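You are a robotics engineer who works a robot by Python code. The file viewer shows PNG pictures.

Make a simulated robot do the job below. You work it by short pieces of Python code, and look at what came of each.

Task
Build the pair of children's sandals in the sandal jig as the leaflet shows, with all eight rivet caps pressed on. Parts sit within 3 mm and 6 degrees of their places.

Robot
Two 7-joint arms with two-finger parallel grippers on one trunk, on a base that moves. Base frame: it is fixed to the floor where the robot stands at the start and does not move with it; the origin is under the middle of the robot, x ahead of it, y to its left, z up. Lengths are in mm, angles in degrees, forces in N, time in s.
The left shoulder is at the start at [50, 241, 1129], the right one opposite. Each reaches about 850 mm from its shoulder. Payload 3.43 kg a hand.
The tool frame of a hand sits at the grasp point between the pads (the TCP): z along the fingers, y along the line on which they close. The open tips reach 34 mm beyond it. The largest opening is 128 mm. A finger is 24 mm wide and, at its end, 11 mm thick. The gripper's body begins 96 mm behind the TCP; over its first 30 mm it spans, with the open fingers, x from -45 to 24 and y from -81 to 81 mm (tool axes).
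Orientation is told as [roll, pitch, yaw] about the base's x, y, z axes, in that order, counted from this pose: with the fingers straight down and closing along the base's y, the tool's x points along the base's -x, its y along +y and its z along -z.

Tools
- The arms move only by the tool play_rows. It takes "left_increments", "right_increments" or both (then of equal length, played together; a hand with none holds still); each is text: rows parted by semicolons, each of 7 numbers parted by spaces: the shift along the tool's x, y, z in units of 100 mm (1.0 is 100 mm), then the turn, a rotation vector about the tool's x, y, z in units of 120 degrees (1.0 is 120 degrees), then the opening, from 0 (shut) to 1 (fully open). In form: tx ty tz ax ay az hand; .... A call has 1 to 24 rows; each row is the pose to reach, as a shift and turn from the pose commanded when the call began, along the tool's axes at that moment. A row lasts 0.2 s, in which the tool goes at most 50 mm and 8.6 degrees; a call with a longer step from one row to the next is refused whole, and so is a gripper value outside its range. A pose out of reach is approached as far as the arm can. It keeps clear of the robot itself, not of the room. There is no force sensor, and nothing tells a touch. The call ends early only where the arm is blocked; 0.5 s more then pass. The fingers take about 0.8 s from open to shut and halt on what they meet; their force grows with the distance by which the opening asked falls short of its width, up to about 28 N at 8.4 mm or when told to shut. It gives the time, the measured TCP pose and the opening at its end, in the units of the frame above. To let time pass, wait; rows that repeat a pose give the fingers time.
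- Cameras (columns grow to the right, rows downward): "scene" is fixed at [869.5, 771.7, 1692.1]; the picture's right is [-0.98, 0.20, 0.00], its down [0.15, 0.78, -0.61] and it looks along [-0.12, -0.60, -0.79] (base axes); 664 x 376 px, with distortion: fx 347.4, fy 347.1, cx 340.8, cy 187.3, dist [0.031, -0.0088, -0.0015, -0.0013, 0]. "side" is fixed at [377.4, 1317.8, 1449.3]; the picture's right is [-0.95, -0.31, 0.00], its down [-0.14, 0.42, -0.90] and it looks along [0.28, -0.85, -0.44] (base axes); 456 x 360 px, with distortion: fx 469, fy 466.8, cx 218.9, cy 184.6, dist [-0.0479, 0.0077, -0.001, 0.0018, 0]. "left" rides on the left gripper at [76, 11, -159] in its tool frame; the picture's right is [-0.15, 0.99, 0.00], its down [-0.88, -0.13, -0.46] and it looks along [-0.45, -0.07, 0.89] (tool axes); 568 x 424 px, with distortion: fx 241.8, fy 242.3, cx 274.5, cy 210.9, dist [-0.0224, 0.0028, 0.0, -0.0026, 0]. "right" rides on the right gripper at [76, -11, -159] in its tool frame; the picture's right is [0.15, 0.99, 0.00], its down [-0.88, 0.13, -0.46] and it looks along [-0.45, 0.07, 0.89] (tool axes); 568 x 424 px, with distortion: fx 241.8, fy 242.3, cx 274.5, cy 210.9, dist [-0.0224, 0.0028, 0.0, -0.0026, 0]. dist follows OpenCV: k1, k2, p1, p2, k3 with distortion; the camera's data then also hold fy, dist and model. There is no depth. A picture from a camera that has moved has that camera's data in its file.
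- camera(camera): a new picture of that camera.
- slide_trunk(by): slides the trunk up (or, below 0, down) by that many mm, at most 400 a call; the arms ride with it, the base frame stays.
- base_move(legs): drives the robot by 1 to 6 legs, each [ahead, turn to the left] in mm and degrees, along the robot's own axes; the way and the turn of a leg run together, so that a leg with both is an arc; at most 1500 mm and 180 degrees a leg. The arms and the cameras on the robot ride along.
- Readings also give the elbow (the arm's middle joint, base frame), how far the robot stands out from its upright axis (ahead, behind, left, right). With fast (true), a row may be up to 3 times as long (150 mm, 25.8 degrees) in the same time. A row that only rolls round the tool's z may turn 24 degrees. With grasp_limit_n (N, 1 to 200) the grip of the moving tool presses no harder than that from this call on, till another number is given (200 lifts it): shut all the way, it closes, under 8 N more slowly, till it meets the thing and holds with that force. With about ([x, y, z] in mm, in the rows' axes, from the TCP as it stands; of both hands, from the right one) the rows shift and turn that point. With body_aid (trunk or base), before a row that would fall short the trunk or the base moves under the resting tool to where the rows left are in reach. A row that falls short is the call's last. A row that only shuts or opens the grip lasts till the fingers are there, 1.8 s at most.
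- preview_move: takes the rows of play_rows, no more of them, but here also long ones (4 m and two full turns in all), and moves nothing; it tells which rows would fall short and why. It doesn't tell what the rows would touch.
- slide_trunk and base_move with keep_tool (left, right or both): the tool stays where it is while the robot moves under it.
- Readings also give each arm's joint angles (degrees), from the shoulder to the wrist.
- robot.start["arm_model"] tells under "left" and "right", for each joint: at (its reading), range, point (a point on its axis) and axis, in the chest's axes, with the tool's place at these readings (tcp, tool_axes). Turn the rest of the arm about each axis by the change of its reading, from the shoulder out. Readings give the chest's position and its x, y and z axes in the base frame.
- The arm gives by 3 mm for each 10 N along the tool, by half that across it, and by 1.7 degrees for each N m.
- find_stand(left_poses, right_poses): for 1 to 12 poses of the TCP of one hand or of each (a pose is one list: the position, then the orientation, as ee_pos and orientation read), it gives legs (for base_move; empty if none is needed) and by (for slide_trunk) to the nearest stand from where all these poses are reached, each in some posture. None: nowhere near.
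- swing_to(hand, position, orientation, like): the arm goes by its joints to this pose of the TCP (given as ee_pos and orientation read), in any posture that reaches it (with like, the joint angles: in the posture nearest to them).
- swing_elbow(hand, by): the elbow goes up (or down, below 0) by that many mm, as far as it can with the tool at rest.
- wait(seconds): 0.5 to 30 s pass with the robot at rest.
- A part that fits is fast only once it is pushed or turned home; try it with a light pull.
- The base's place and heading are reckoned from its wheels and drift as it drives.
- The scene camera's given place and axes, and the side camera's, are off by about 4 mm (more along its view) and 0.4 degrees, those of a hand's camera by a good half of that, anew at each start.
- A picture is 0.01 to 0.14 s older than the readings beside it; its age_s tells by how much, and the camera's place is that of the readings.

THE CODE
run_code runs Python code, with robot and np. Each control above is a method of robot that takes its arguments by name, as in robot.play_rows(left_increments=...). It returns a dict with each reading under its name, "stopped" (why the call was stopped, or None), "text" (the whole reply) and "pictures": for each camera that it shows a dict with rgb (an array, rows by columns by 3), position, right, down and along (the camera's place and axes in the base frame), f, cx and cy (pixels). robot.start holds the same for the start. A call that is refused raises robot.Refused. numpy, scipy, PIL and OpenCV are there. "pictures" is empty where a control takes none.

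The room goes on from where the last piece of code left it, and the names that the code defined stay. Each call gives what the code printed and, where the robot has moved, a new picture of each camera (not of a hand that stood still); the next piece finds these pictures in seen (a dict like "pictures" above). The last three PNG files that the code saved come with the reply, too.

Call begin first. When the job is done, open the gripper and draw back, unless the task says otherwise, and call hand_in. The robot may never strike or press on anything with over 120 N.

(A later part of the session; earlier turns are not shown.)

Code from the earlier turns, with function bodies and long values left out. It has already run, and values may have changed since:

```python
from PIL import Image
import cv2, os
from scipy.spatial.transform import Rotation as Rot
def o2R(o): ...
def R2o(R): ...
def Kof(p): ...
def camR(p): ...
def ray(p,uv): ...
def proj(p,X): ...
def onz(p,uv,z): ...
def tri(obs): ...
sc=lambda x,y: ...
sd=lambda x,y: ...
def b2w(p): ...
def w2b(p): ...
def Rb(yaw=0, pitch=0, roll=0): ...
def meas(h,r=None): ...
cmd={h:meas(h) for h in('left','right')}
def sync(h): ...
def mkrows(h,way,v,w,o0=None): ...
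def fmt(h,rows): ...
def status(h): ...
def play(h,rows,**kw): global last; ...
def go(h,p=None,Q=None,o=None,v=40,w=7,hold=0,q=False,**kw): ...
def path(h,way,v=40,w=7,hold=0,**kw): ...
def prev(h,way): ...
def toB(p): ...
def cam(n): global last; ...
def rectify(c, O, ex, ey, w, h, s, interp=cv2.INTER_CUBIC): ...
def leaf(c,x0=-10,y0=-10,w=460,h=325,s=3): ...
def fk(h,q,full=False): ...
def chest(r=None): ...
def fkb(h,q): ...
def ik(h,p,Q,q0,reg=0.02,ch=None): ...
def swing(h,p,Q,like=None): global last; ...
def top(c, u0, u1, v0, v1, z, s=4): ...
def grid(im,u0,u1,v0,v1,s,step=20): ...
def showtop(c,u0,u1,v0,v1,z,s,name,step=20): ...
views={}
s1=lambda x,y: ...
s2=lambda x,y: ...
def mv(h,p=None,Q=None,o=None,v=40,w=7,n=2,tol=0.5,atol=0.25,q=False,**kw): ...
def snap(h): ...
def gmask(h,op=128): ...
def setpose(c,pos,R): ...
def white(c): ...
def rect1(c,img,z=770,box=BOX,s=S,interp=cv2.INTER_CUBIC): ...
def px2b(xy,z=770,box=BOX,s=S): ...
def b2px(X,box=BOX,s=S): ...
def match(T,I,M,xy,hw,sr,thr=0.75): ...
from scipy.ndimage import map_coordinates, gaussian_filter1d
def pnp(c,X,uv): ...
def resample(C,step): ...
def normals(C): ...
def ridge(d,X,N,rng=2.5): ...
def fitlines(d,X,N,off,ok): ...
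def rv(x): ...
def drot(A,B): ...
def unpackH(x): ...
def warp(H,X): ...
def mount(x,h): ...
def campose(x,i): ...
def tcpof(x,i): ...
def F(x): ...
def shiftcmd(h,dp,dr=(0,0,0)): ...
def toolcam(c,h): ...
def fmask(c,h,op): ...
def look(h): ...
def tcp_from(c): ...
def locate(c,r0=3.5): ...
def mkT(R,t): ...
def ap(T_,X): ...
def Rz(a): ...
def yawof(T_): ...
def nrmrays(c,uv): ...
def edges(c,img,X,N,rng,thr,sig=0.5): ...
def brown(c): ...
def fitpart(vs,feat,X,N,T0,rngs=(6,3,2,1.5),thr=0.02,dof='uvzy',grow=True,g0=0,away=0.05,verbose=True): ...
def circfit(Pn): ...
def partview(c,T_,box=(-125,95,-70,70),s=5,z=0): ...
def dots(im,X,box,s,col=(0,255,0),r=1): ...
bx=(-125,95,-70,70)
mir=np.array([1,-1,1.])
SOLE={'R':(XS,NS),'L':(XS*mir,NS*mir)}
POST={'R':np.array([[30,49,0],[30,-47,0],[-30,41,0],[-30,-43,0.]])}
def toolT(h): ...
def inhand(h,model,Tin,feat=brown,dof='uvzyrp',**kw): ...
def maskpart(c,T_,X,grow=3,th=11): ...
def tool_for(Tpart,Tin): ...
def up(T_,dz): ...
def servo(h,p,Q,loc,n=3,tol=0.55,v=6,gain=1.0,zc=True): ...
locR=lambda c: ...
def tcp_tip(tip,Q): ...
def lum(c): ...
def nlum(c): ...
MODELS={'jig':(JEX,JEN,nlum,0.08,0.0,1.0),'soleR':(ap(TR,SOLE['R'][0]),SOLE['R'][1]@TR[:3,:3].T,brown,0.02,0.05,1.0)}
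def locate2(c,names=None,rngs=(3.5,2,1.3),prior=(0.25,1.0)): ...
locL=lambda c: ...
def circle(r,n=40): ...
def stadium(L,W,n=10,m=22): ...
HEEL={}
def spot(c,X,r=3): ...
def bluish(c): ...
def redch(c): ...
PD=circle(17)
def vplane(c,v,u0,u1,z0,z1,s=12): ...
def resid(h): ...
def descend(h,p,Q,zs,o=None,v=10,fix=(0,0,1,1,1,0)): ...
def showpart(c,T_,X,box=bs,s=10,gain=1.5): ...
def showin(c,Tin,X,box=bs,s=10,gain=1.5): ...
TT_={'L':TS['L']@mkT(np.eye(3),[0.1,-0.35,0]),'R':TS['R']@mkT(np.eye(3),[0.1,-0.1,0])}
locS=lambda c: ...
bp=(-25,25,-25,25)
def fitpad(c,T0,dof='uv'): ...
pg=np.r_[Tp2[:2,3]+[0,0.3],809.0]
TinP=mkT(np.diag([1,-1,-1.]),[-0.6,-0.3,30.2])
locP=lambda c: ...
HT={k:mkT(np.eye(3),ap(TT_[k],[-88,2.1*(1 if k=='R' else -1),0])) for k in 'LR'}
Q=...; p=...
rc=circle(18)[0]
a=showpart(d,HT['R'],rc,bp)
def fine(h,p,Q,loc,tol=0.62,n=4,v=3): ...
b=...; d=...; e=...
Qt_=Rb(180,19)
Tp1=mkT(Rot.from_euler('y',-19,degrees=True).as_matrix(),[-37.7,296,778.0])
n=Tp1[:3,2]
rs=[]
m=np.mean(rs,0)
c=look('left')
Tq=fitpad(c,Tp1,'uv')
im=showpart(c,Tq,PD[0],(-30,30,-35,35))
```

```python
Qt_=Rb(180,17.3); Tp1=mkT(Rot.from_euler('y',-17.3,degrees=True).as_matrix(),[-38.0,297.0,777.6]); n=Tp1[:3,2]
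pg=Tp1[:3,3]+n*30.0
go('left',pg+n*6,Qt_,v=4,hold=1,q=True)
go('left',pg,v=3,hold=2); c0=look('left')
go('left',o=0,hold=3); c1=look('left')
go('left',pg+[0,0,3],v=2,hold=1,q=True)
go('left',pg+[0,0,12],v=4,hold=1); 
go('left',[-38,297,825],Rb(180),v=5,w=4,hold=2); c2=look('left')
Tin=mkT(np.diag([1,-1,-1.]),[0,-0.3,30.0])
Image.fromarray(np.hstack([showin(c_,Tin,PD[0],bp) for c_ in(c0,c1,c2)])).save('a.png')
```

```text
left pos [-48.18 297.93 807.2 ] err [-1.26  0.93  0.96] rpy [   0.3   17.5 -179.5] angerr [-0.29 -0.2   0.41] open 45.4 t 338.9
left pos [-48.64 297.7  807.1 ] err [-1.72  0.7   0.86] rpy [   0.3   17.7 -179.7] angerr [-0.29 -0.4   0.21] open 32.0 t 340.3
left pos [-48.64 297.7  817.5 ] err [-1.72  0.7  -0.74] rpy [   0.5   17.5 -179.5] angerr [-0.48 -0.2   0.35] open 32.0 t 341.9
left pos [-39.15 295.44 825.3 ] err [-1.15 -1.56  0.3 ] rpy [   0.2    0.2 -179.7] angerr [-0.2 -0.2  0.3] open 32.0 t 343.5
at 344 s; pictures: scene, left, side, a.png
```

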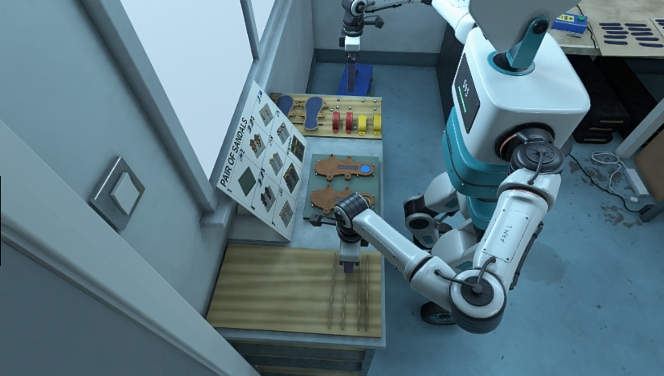

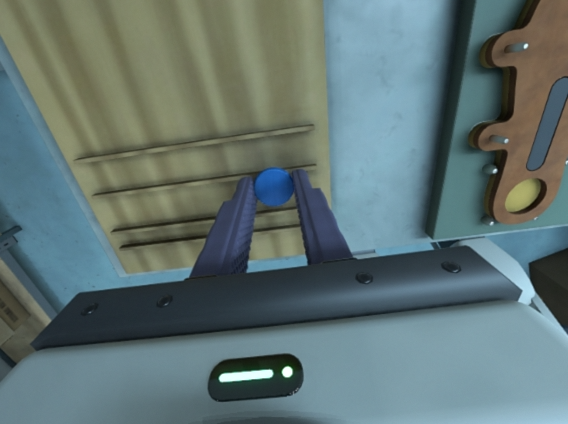

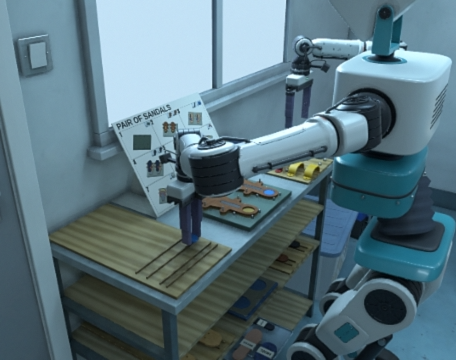

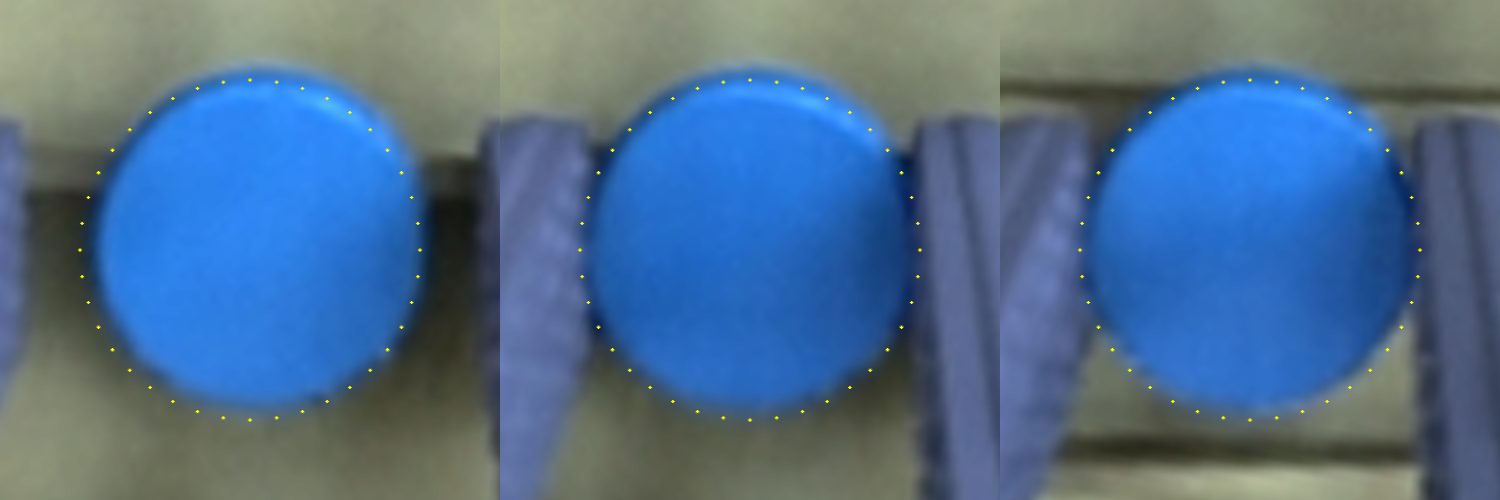

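```python
TinP=mkT(np.diag([1,-1,-1.]),[0.3,-0.3,30.3])
go('left',[-38,297,855],v=15,q=True)
p,Q=tool_for(up(HT['L'],4.5+25),TinP); p[1]+=0.1
go('left',[p[0],p[1],855],Q,v=22)
d=servo('left',np.r_[p[:2],835],Q,locP,n=2,v=8,tol=0.55,gain=0.8)
for z in [827,825.2,823.8]: d,e=fine('left',np.r_[p[:2],z],Q,locP)
d,e=fine('left',np.r_[p[:2],822.5],Q,locP,n=1); a=showpart(d,HT['L'],rc,bp)
if np.abs(e[:2]).max()<0.75:
    go('left',o=42/128,hold=3)
    b=showin(look('left'),TinP,PD[0],bp)
    go('left',np.r_[p[:2],850],v=6,q=True); go('left',[-90,10,860],o=1,hold=2,q=True)
    d=locate2(look('left')); e=showpart(d,HT['L'],rc,bp)
    Image.fromarray(np.hstack([a,b,e])).save('a.png')
```

```text
left pos [-83.68  75.02 854.6 ] err [-1.69  0.01 -0.4 ] rpy [   0.1    0.2 -179.6] angerr [-0.1 -0.2  0.4] open 32.0 t 347.0
  z 835.0 err [-1.17 -0.5  -1.47] [ 0.01 -0.06  0.13] (0.183, [72, 92, 130, 18])
  z 835.0 err [ 0.81 -0.34  0.27] [-0.1  -0.16  0.15] (0.17, [74, 94, 132, 18])
  z 827.0 err [0.4  1.12 0.37] [-0.05 -0.1   0.18] (0.182, [75, 92, 137, 18])
  z 827.0 err [ 0.55 -0.07  0.51] [-0.04 -0.14  0.16] (0.181, [76, 93, 139, 18])
  z 825.2 err [ 0.78 -0.    0.79] [-0.05 -0.13  0.16] (0.186, [77, 92, 138, 18])
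  z 825.2 err [-0.34 -0.2   0.72] [-0.04 -0.15  0.15] (0.187, [73, 92, 136, 18])
  z 823.8 err [-0.27  0.04  0.95] [-0.05 -0.14  0.18] (0.19, [74, 92, 134, 18])
  z 822.5 err [-0.25  0.06  1.23] [-0.06 -0.14  0.17] (0.184, [74, 92, 133, 18])
left pos [-82.01  75.36 823.6 ] err [-0.02  0.35  1.1 ] rpy [   0.     0.2 -180. ] angerr [ 0.  -0.2  0. ] open 42.0 t 353.5
at 356 s; pictures: scene, left, side, a.png
```

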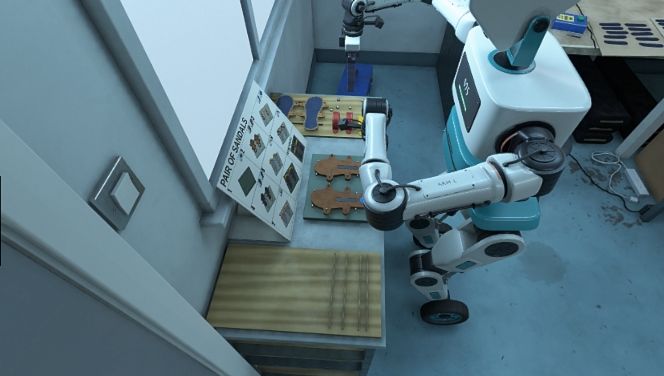

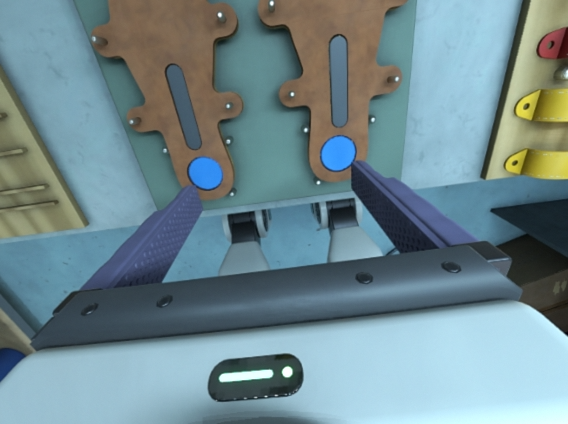

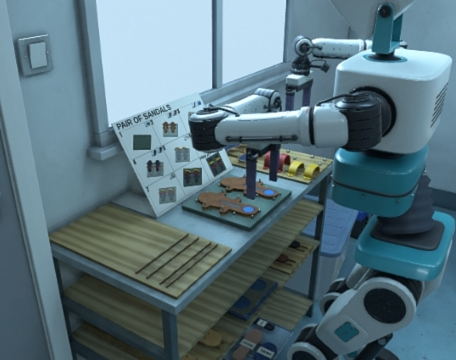

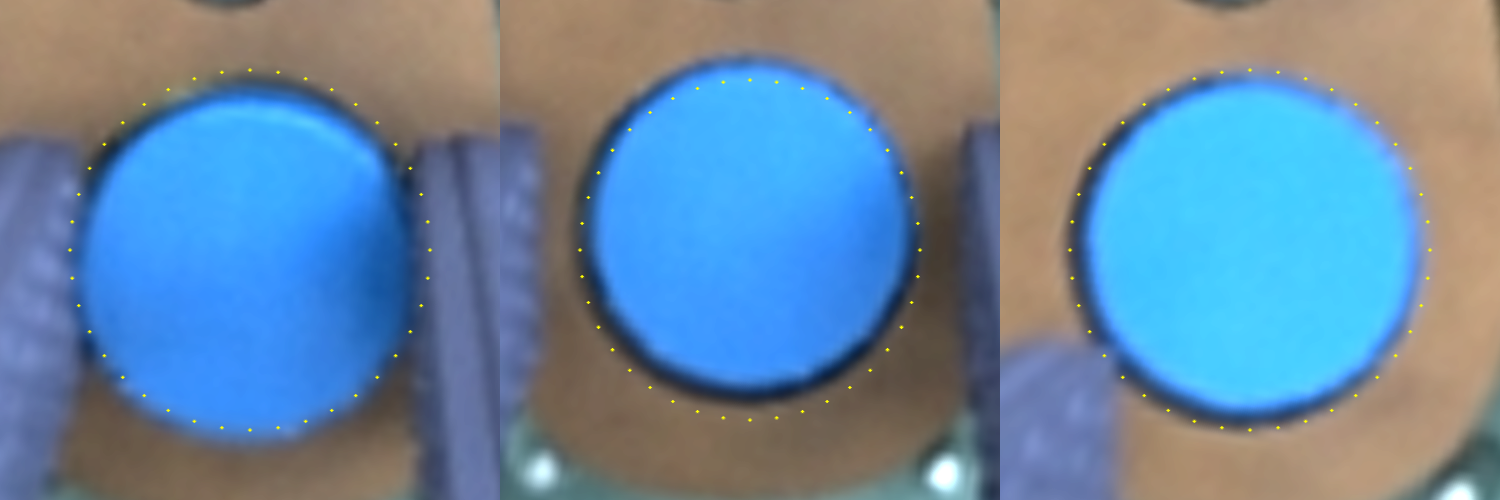

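```python
go('left',[-40,150,880],Rb(180),q=True)
go('left',[-30,190,850],Rb(270-1,-20),hold=1)
c=look('left'); d=locate2(c); print(d['rms'],tcp_from(d)[0]-cmd['left'][0])
Image.fromarray(np.clip(top(d,-120,100,-125,145,789,4)*1.2,0,255).astype(np.uint8)).save('b.png')
go('left',[-20,330,900],Rb(180),q=True)
print(resid('right'))
IV=[]
for pp,QQ in [([130,-362,855],Rb(0)),([100,-362,855],Rb(-45)),([125,-362,855],Rb(-90)),([125,-320,855],Rb(-90)),([70,-362,855],Rb(-180))]:
    go('right',pp,QQ,hold=2); IV.append(look('right'))
ims=[grid(top(c,65,215,-465,-235,778,2.6),65,215,-465,-235,2.6) for c in IV]
Image.fromarray(np.vstack([np.hstack(ims[0:2]),np.hstack(ims[2:4]),np.hstack([ims[4],ims[4]*0])])).save('a.png')
```

```text
left pos [-30.42 191.24 849.4 ] err [-0.42  1.24 -0.6 ] rpy [  0.1 -20.5 -90.8] angerr [-0.5  -0.09  0.23] open 128.0 t 360.3
(0.258, [2, 118, 19]) [0.64 0.47 0.76]
[ 0.    1.85 -2.   -0.    0.    0.1 ]
right pos [ 130.4  -360.72  853.2 ] err [ 0.4   1.28 -1.8 ] rpy [0.  0.  0.1] angerr [ 0.  -0.   0.1] open 128.2 t 365.8
right pos [ 100.91 -362.97  854.5 ] err [ 0.91 -0.97 -0.5 ] rpy [  0.1  -0.2 -45.2] angerr [-0.07 -0.21 -0.2 ] open 128.2 t 367.7
right pos [ 125.08 -361.7   853.2 ] err [ 0.08  0.3  -1.8 ] rpy [  0.2   0.2 -90. ] angerr [ 0.2 -0.2 -0. ] open 128.2 t 369.6
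right pos [ 123.08 -319.01  854.3 ] err [-1.92  0.99 -0.7 ] rpy [  0.1   0.1 -89.9] angerr [ 0.1 -0.1  0.1] open 128.2 t 370.9
right pos [  69.6  -363.02  854.2 ] err [-0.4  -1.02 -0.8 ] rpy [ -0.2  -0.1 180. ] angerr [ 0.2  0.1 -0. ] open 128.2 t 374.4
at 374 s; pictures: scene, right, left, side, b.png, a.png
```

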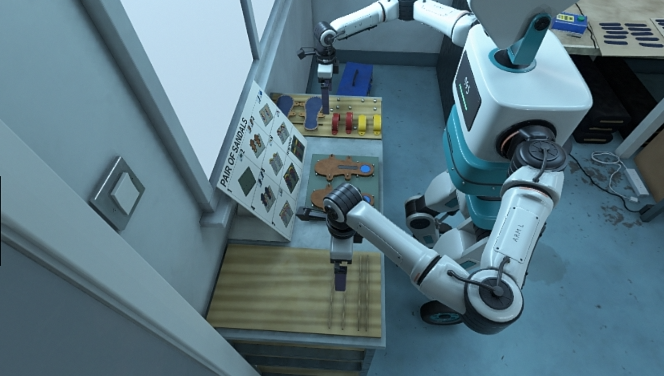

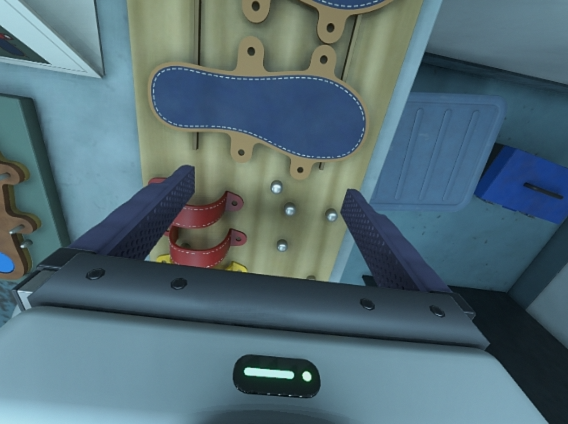

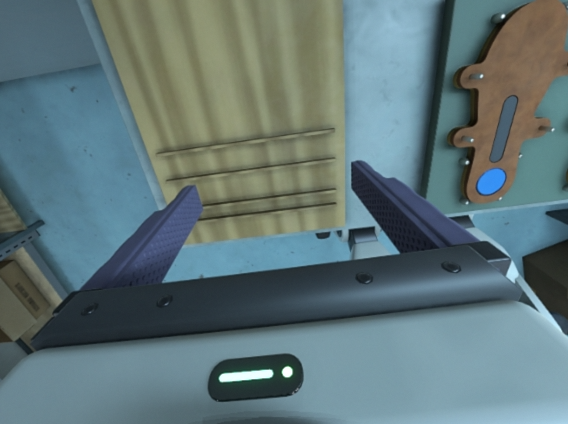

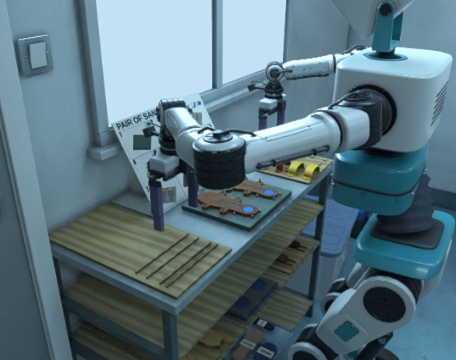

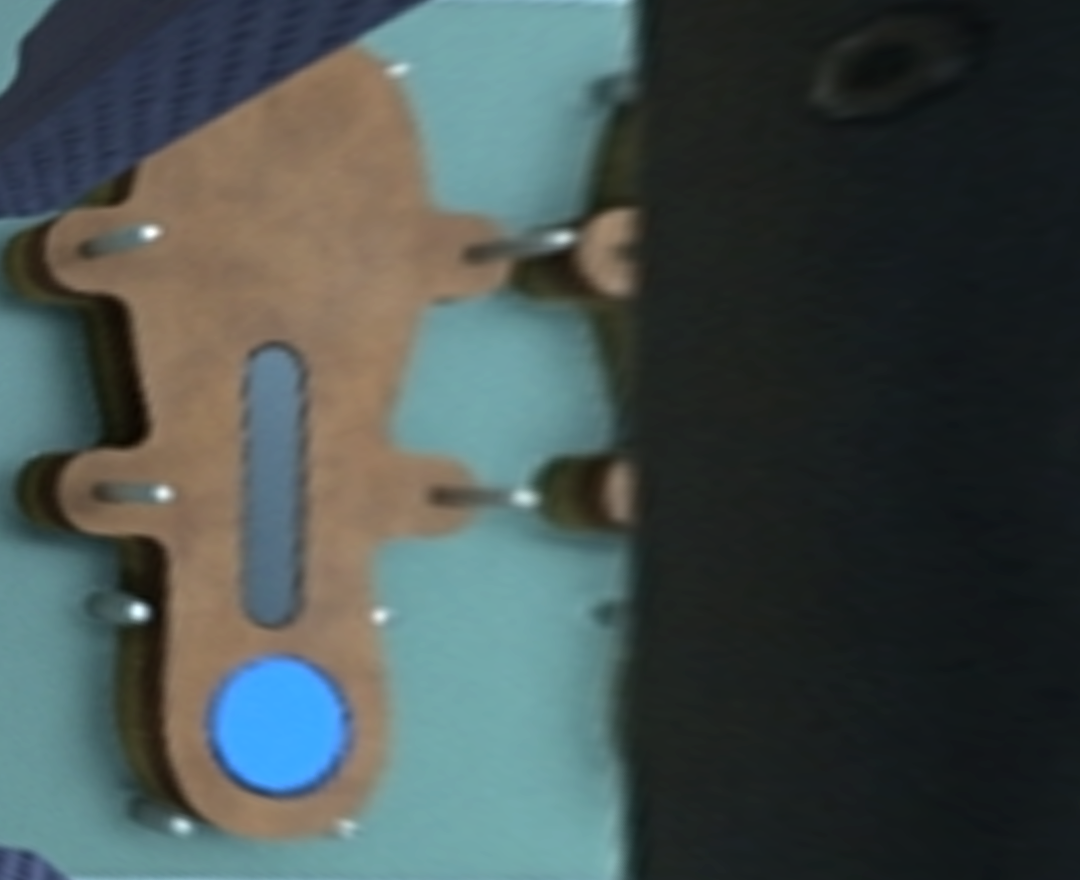

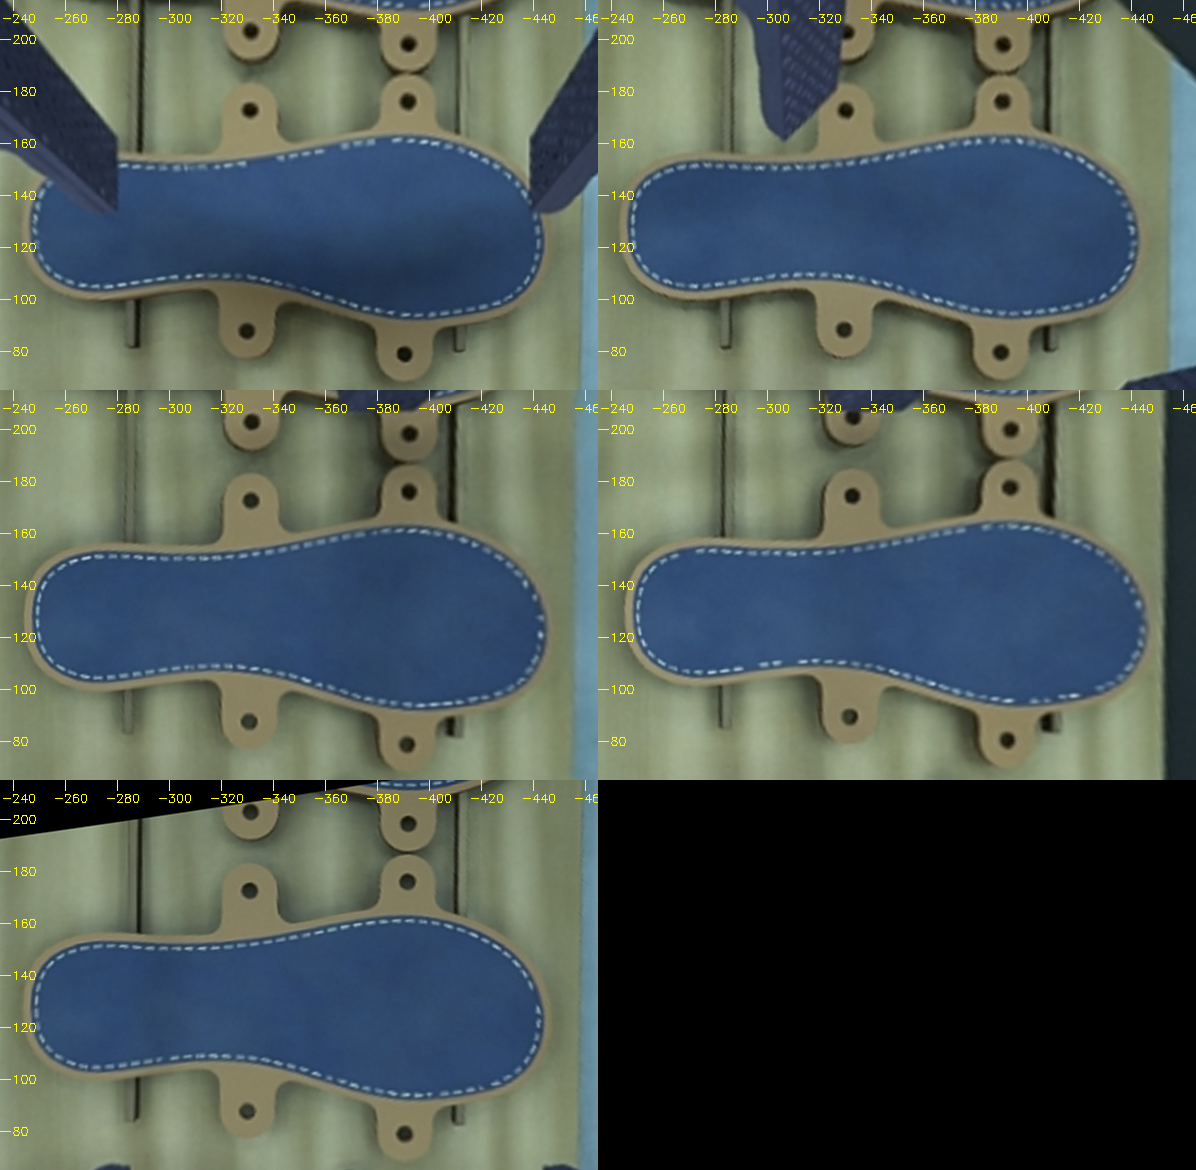

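```python
def dark(c): return -np.log(cv2.GaussianBlur(c['rgb'].astype(np.float32),(0,0),0.4)[...,:2].mean(2)+40)
def holesmodel(Pn,r=3.1,n=16):
    X,N=circle(r,n); return np.vstack([X+q for q in Pn]),np.vstack([N]*len(Pn))
T0=mkT(Rz(-90.4),[129,-361,777.5]); TI=[]
for nm in 'RL': Ti,g_=fitpart(IV,dark,*holesmodel(POST[nm]),T0,rngs=(2.5,2,1.5),thr=0.08,away=2,dof='uvzy')
HM={k:holesmodel(POST[k],3.1+g_) for k in 'LR'}
for c in IV: TI.append(fitpart([c],dark,*HM['L'],Ti,rngs=(2.5,2,1.5),thr=0.08,away=2,dof='uvzy',grow=False)[0])
# blue border
im=partview(dict(IV[4],rgb=bluish(IV[4])),TI[4],bx,5); cs,_=cv2.findContours((im>0.3).astype(np.uint8),cv2.RETR_EXTERNAL,cv2.CHAIN_APPROX_NONE)
C=max(cs,key=cv2.contourArea)[:,0].astype(float); C=resample(px2b(gaussian_filter1d(C,12,axis=0,mode='wrap'),0,bx,5)[:,:2],3)
XB=np.c_[C,np.zeros(len(C))]
for it in range(3):
    NB=np.c_[normals(XB[:,:2]),np.zeros(len(XB))]; offs=[]
    for c,Tv in zip(IV,TI):
        off,ok=edges(c,bluish(c),ap(Tv,XB),NB@Tv[:3,:3].T,1.5,0.05); offs.append(np.where(ok,off,np.nan))
    XB=XB+NB*gaussian_filter1d(np.nan_to_num(np.nanmedian(offs,0)),1.5,mode='wrap')[:,None]
NB=np.c_[normals(XB[:,:2]),np.zeros(len(XB))]
INS={'L':(XB,NB),'R':(XB*mir,NB*mir)}
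for c,Tv in zip(IV,TI): Tb,_=fitpart([c],bluish,*INS['L'],Tv,rngs=(2,1.5),thr=0.05,away=2,dof='uvzy',grow=False)
ims=[]
for i in(2,4):
    a=np.clip(partview(IV[i],TI[i])*1.3,0,255).astype(np.uint8); dots(a,XB,bx,5,(255,0,0),0.8); dots(a,HM['L'][0],bx,5,(0,255,0),0.7); dots(a,SOLE['L'][0],bx,5,(255,255,255),0.7); ims.append(grid(a,*bx,5,10))
Image.fromarray(np.hstack(ims)).save('a.png')
```

```text
fit t [ 129.24 -361.13  778.37] rpy [  0.     0.   -91.95] grow -0.55 med 0.59 p90 1.29 n [42, 36, 47, 30, 47]
fit t [ 128.53 -360.83  779.74] rpy [  0.     0.   -90.63] grow -0.33 med 0.32 p90 0.99 n [64, 57, 64, 39, 64]
fit t [ 127.79 -361.05  780.82] rpy [  0.    0.  -90.8] grow 0.00 med 0.07 p90 0.25 n [64]
fit t [ 128.53 -359.91  779.2 ] rpy [  0.     0.   -90.44] grow 0.00 med 0.08 p90 0.23 n [57]
fit t [ 128.38 -360.58  781.08] rpy [  0.     0.   -90.51] grow 0.00 med 0.10 p90 0.27 n [64]
fit t [ 130.13 -361.31  780.64] rpy [  0.     0.   -90.67] grow 0.00 med 0.12 p90 0.26 n [64]
fit t [ 128.85 -360.83  780.51] rpy [  0.    0.  -90.6] grow 0.00 med 0.13 p90 0.22 n [64]
fit t [ 127.83 -361.07  780.68] rpy [  0.     0.   -90.64] grow 0.00 med 0.10 p90 0.25 n [131]
fit t [ 128.41 -359.74  779.4 ] rpy [  0.     0.   -90.53] grow 0.00 med 0.12 p90 0.25 n [149]
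fit t [ 128.42 -360.64  780.88] rpy [  0.     0.   -90.57] grow 0.00 med 0.08 p90 0.21 n [151]
fit t [ 130.11 -361.26  780.37] rpy [  0.    0.  -90.7] grow 0.00 med 0.09 p90 0.26 n [135]
fit t [ 128.91 -360.97  780.65] rpy [  0.     0.   -90.51] grow 0.00 med 0.08 p90 0.23 n [151]
at 374 s; pictures: a.png
```

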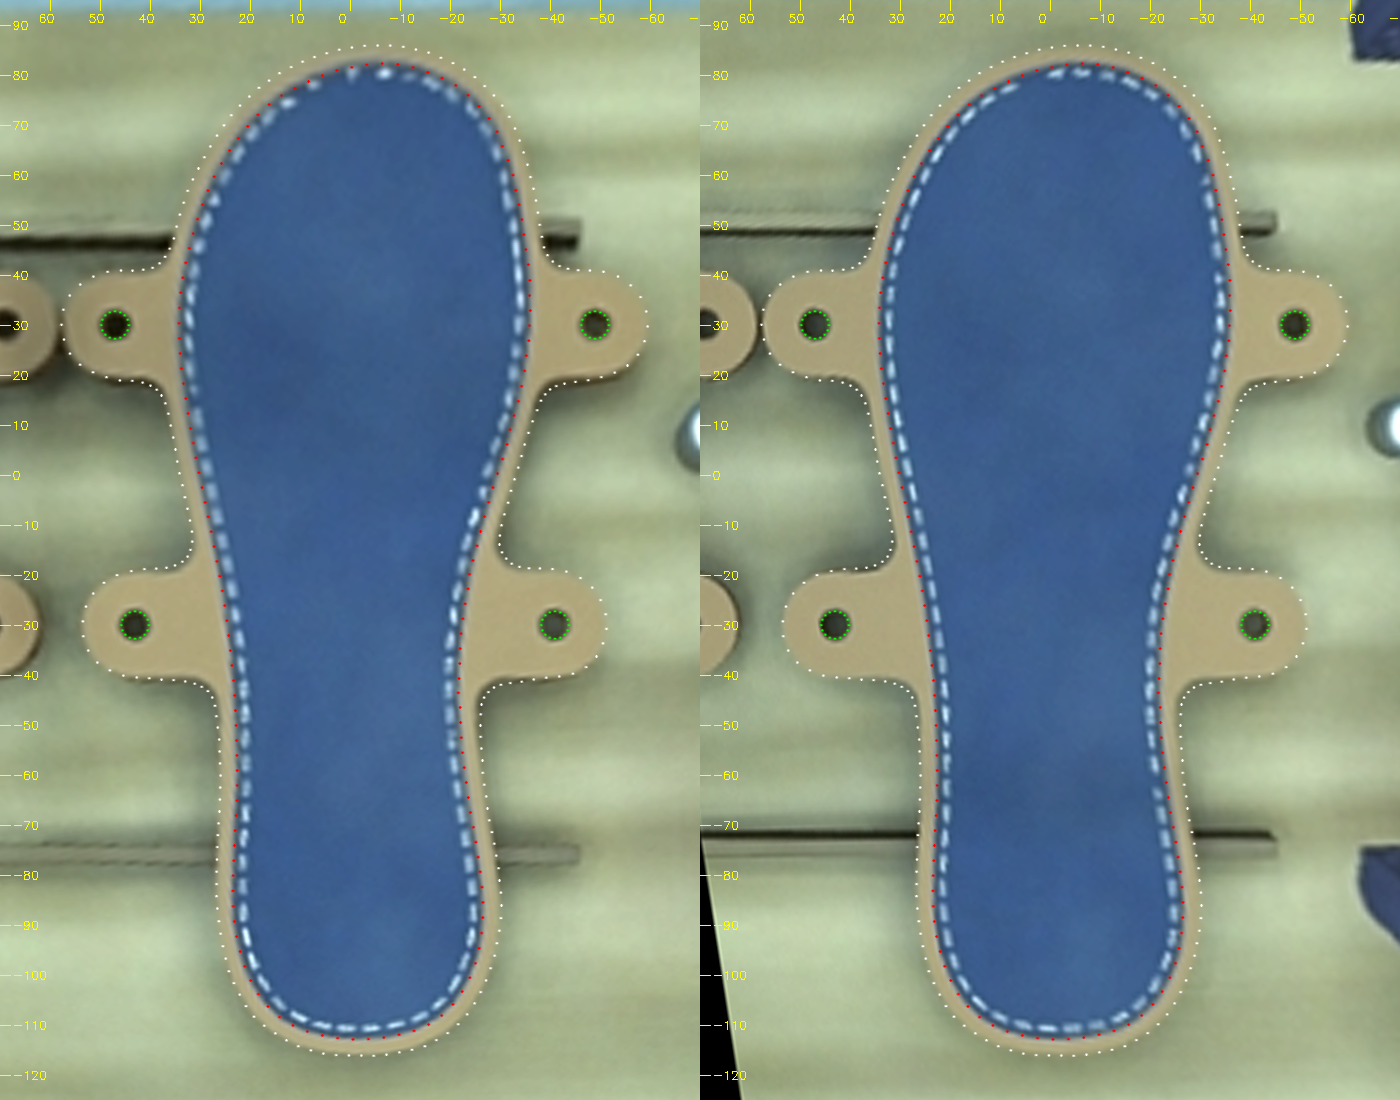

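```python
shiftcmd('right',[0,0,-1.1])
def fitins(c,k,T0,dof='uvzy',v=True,rngs=(4,2,1.5)): return fitpart([c],bluish,*INS[k],T0,rngs=rngs,thr=0.05,away=2,dof=dof,grow=False,verbose=v)[0]
def inhand2(h,k,Tin):
    c=look(h); Tv=fitins(c,k,toolT(h)@Tin,'uvzyrp',False); Ti=np.linalg.inv(toolT(h))@Tv
    print('open',c['open'],'in hand',Ti[:3,3],'rpy',Rot.from_matrix(Tv[:3,:3]).as_euler('xyz',degrees=True)); return Ti,c
def pick_insole(k,T1):
    g=ap(T1,[-4,0,0]); Qg=Rb(yawof(T1))
    go('right',[g[0],g[1],855],Qg,o=86/128,q=True)
    go('right',[g[0],g[1],825],Qg,hold=1,q=True)
    T1=fitins(look('right'),k,T1); g=ap(T1,[-4,0,0]); Qg=Rb(yawof(T1))
    go('right',[g[0],g[1],g[2]+26.5],Qg,v=5,hold=1)
    T1=fitins(look('right'),k,T1); print(cmd['right'][0]-T1[:3,3])
    go('right',o=76/128,hold=1,q=True)
    g2=ap(T1,[-6,0,0]); go('right',[g2[0],g2[1],cmd['right'][0][2]],v=2,hold=1,q=True)
    go('right',o=0,hold=3)
    Tin=np.linalg.inv(toolT('right'))@T1; p0=cmd['right'][0].copy()
    for dz in [0,2,4,7,10]:
        go('right',p0+[0,0,dz],v=3,hold=2,q=True); Tin,c=inhand2('right',k,Tin)
    return Tin,c
go('right',[100,-355,860],Rb(-120),q=True)
Tin,c=pick_insole('L',mkT(Rz(-90.6),[128.5,-360.7,779.4]))
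a=np.clip(partview(toolcam(c,'right'),Tin)*1.3,0,255).astype(np.uint8); dots(a,XB,bx,5,(255,0,0),0.8); dots(a,HM['L'][0],bx,5,(0,255,0),0.7); Image.fromarray(a).save('a.png')
```

```text
fit t [ 129.46 -361.    779.18] rpy [  0.     0.   -90.42] grow 0.00 med 0.07 p90 0.21 n [151]
right pos [ 129.21 -356.17  805.5 ] err [-0.28  0.83 -0.18] rpy [  0.    0.1 -90.3] angerr [ 0.1  -0.    0.12] open 85.6 t 379.7
fit t [ 129.39 -360.98  779.95] rpy [  0.     0.   -90.71] grow 0.00 med 0.08 p90 0.20 n [133]
[ 0.1   3.98 25.73]
right pos [ 128.82 -353.89  804.7 ] err [-0.65  1.08 -0.98] rpy [  0.    0.1 -90.3] angerr [ 0.1  -0.    0.12] open 67.5 t 382.6
open 67.5 in hand [-6.3   0.55 25.58] rpy [ -0.03   0.21 -90.7 ]
open 67.5 in hand [-6.3   0.55 25.56] rpy [ -0.03   0.22 -90.7 ]
open 67.5 in hand [-6.31  0.54 25.58] rpy [  0.01   0.23 -90.7 ]
open 67.5 in hand [-6.31  0.54 25.58] rpy [  0.04   0.21 -90.71]
open 67.5 in hand [-6.31  0.54 25.6 ] rpy [  0.05   0.22 -90.7 ]
at 386 s; pictures: scene, right, side, a.png
```

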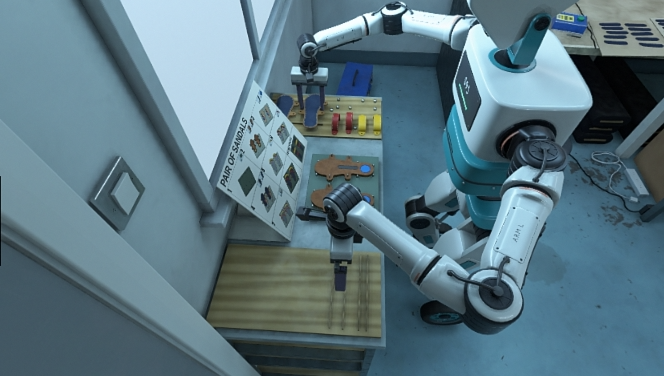

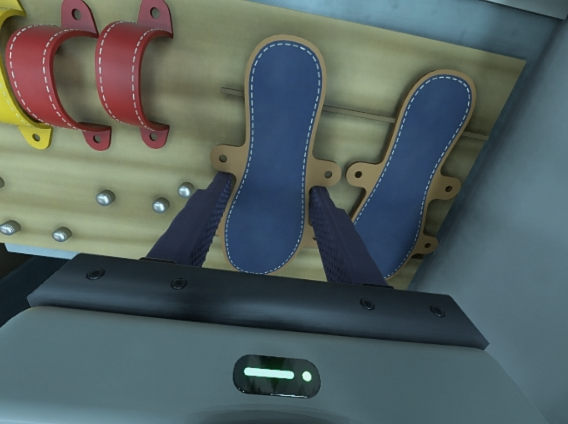

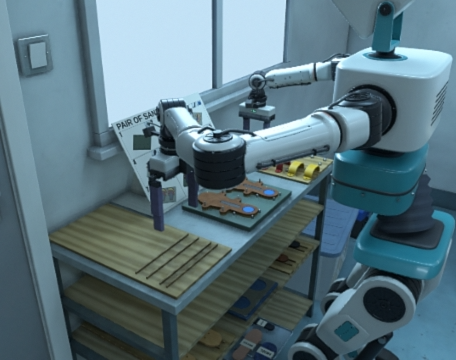

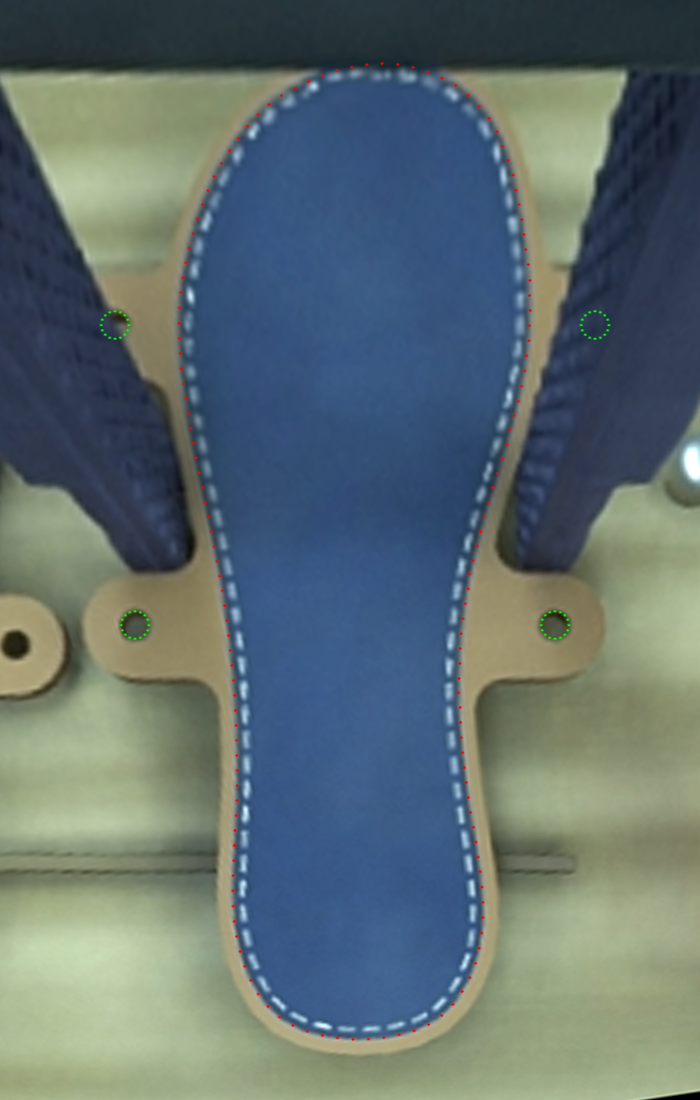

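```python
TinI=Tin.copy(); KI='L'
for k in 'LR': MODELS.pop('heel'+k,None)
def carry_insole(k):
    p0=cmd['right'][0]
    go('right',[p0[0]-15,p0[1],830],v=6,q=True); go('right',[p0[0]-25,p0[1],872],v=10,q=True)
    go('right',[50,-320,872],Rb(-45),v=14,w=5,q=True); Tin,c=inhand2('right',k,TinI); assert c['open']>60
    go('right',[0,-200,872],Rb(0),v=14,w=5,q=True); Tin,c=inhand2('right',k,TinI); assert c['open']>60
    p,Q=tool_for(up(TT_[k],40),TinI)
    go('right',[p[0],p[1],872],Q,v=16,w=5,q=True); Tin,c=inhand2('right',k,TinI)
    return Tin
Tin=carry_insole('L')
locI=lambda c: locate2(maskpart(c,toolT('right')@TinI,SOLE[KI][0],th=4))
p,Q=tool_for(up(TT_['L'],30),TinI); print(p,R2o(Q))
d=servo('right',p,Q,locI,n=3,v=8,gain=0.8)
PT={k:ap(TT_[k],POST[k]+[0,0,13.7]) for k in 'LR'}
for k in 'LR':
    for X in PT[k]:
        s_=spot(d,X)
        if s_ is not None: print(k,X,onz(d,s_,X[2])[0]-X)
im=top(d,-120,100,-125,145,802.7,4); Image.fromarray(dots(im,np.vstack([PT['L'],PT['R']]),(-120,100,-125,145),4,(255,0,0),1)).save('a.png')
```

```text
open 0.0 in hand [ 12.96   0.21 -10.66] rpy [-44.9   29.64 -46.78]
Traceback (most recent call last):
  File "code61", line 12, in <module>
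    Tin=carry_insole('L')
  File "code61", line 7, in carry_insole
    go('right',[50,-320,872],Rb(-45),v=14,w=5,q=True); Tin,c=inhand2('right',k,TinI); assert c['open']>60
                                                                                             ^^^^^^^^^^^^
AssertionError
at 392 s; pictures: scene, right, side
```

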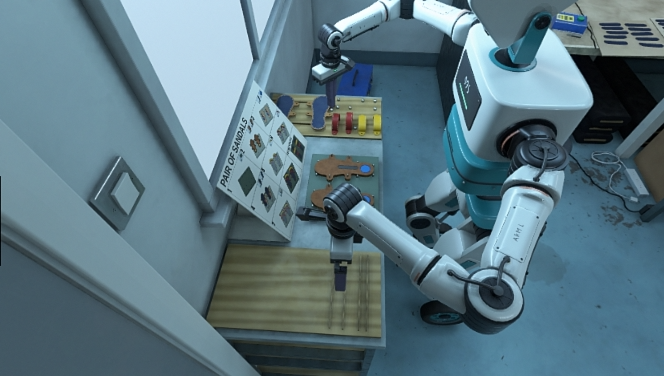

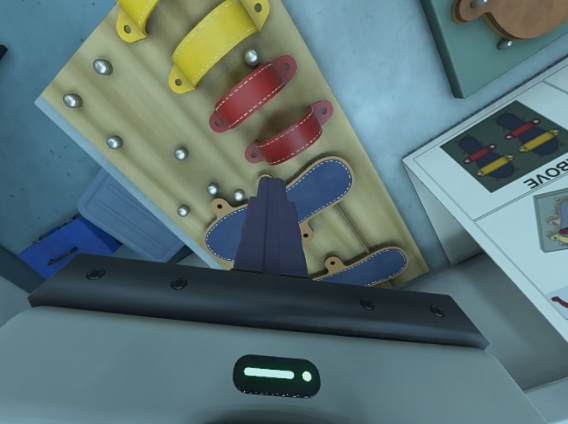

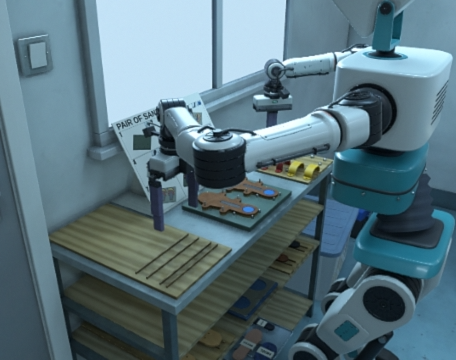

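```python
go('right',[105,-355,860],Rb(-90),o=1,hold=2)
c=look('right'); 
go('right',[60,-355,860],Rb(-180),hold=2)
c2=look('right')
go('right',[90,-355,860],Rb(0),hold=2)
c3=look('right')
Image.fromarray(np.hstack([grid(top(c_,10,215,-465,-235,777,3),10,215,-465,-235,3) for c_ in(c,c3)])).save('a.png')
Image.fromarray(grid(top(views['R1'],10,215,-465,-235,777,3),10,215,-465,-235,3)).save('b.png')
T1=fitpart([c,c2,c3],bluish,*INS['L'],mkT(Rz(-90),[103,-361,778]),rngs=(10,6,3,2),thr=0.05,away=2,dof='uvzyrp',grow=False)[0]
```

```text
right pos [ 104.17 -355.71  860.5 ] err [-0.83 -0.71  0.5 ] rpy [  0.1   0.1 -90.3] angerr [ 0.1 -0.1 -0.3] open 127.8 t 393.7
right pos [  59.44 -355.45  860.9 ] err [-0.56 -0.45  0.9 ] rpy [   0.     0.2 -179.9] angerr [ 0.  -0.2  0.1] open 127.8 t 396.8
right pos [  91.26 -354.96  860.1 ] err [1.26 0.04 0.1 ] rpy [0.1 0.1 0.1] angerr [0.1 0.1 0.1] open 127.8 t 403.1
fit t [ 100.79 -365.44  778.94] rpy [  0.11   0.02 -91.03] grow 0.00 med 0.24 p90 0.56 n [151, 151, 121]
at 403 s; pictures: scene, right, side, a.png, b.png
```

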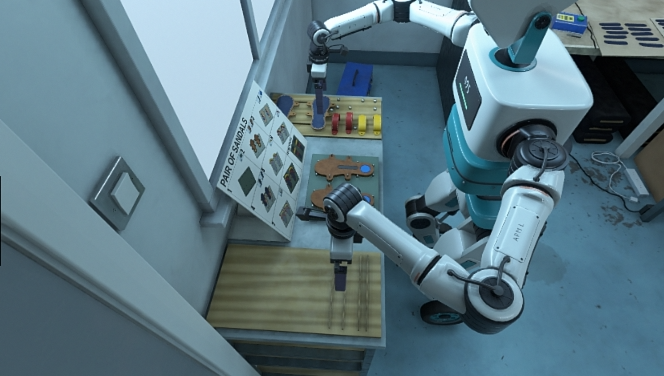

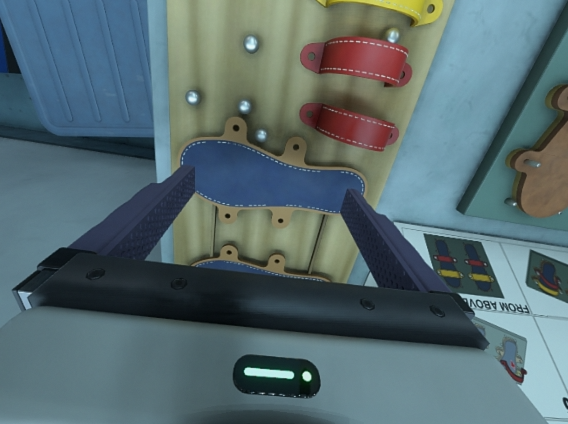

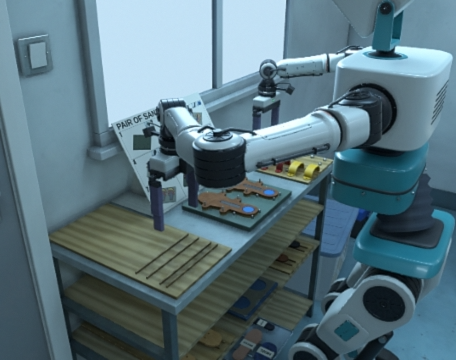

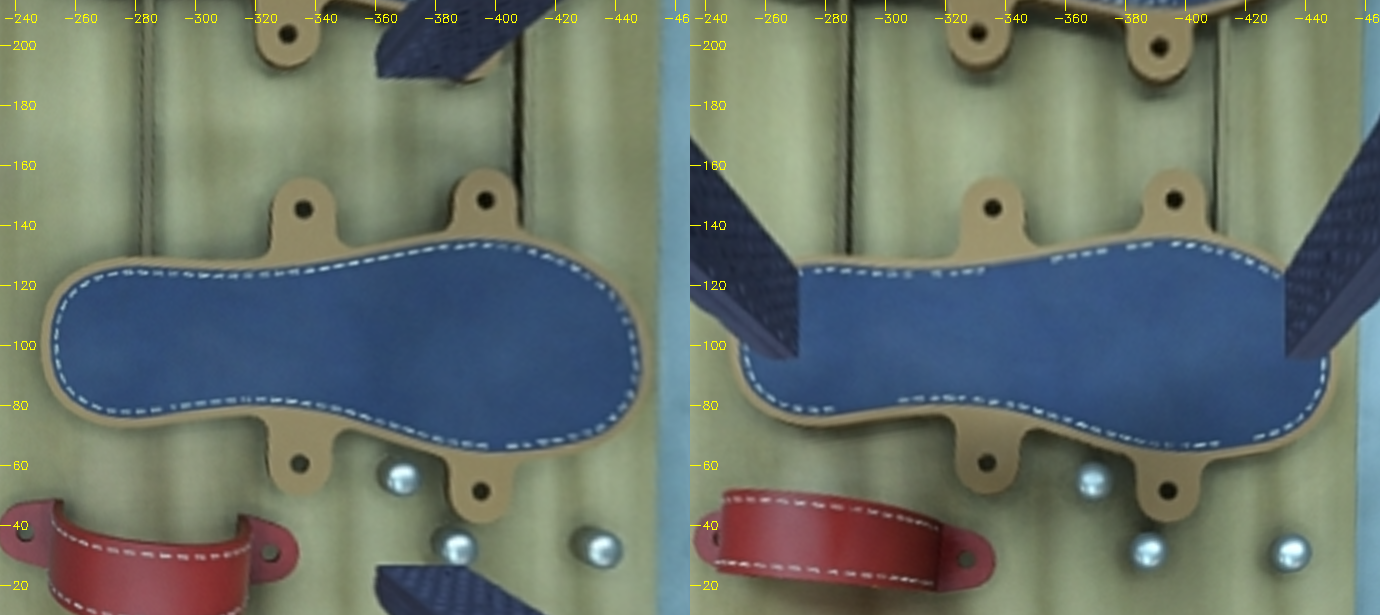

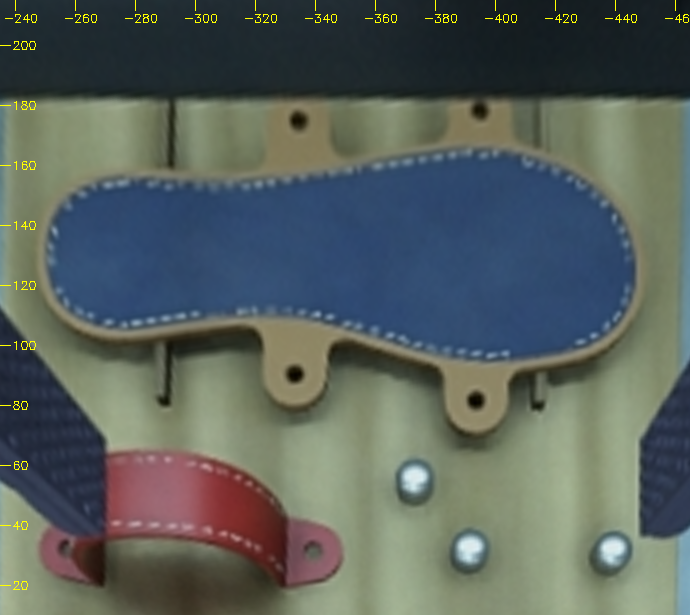

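```python
def fingerpts(op,z=34):
    return np.array([[x_,s*(op/2+y_),z] for s in(1,-1) for x_ in np.linspace(-12,12,9) for y_ in(0,11)]+[[x_,s*(op/2+y_),z] for s in(1,-1) for x_ in(-12,12) for y_ in np.linspace(0,11,5)])
g=ap(T1,[-28.5,1,0]); Qg=Rb(yawof(T1))
go('right',[g[0],g[1],865],Qg,o=113/128,q=True)
go('right',[g[0],g[1],850],Qg,hold=1,q=True)
c=look('right'); T1=fitins(c,'L',T1); g=ap(T1,[-28.5,1,0]); Qg=Rb(yawof(T1))
b_=(0,200,-420,-260); im=top(c,*b_,773,5); dots(im,ap(mkT(Qg,[g[0],g[1],807]),fingerpts(113)),b_,5,(255,255,0),1)
Image.fromarray(grid(im,*b_,5,10)).save('a.png')
```

```text
fit t [ 101.06 -366.5   779.46] rpy [  0.11   0.02 -91.05] grow 0.00 med 0.09 p90 0.27 n [145]
at 407 s; pictures: scene, right, side, a.png
```

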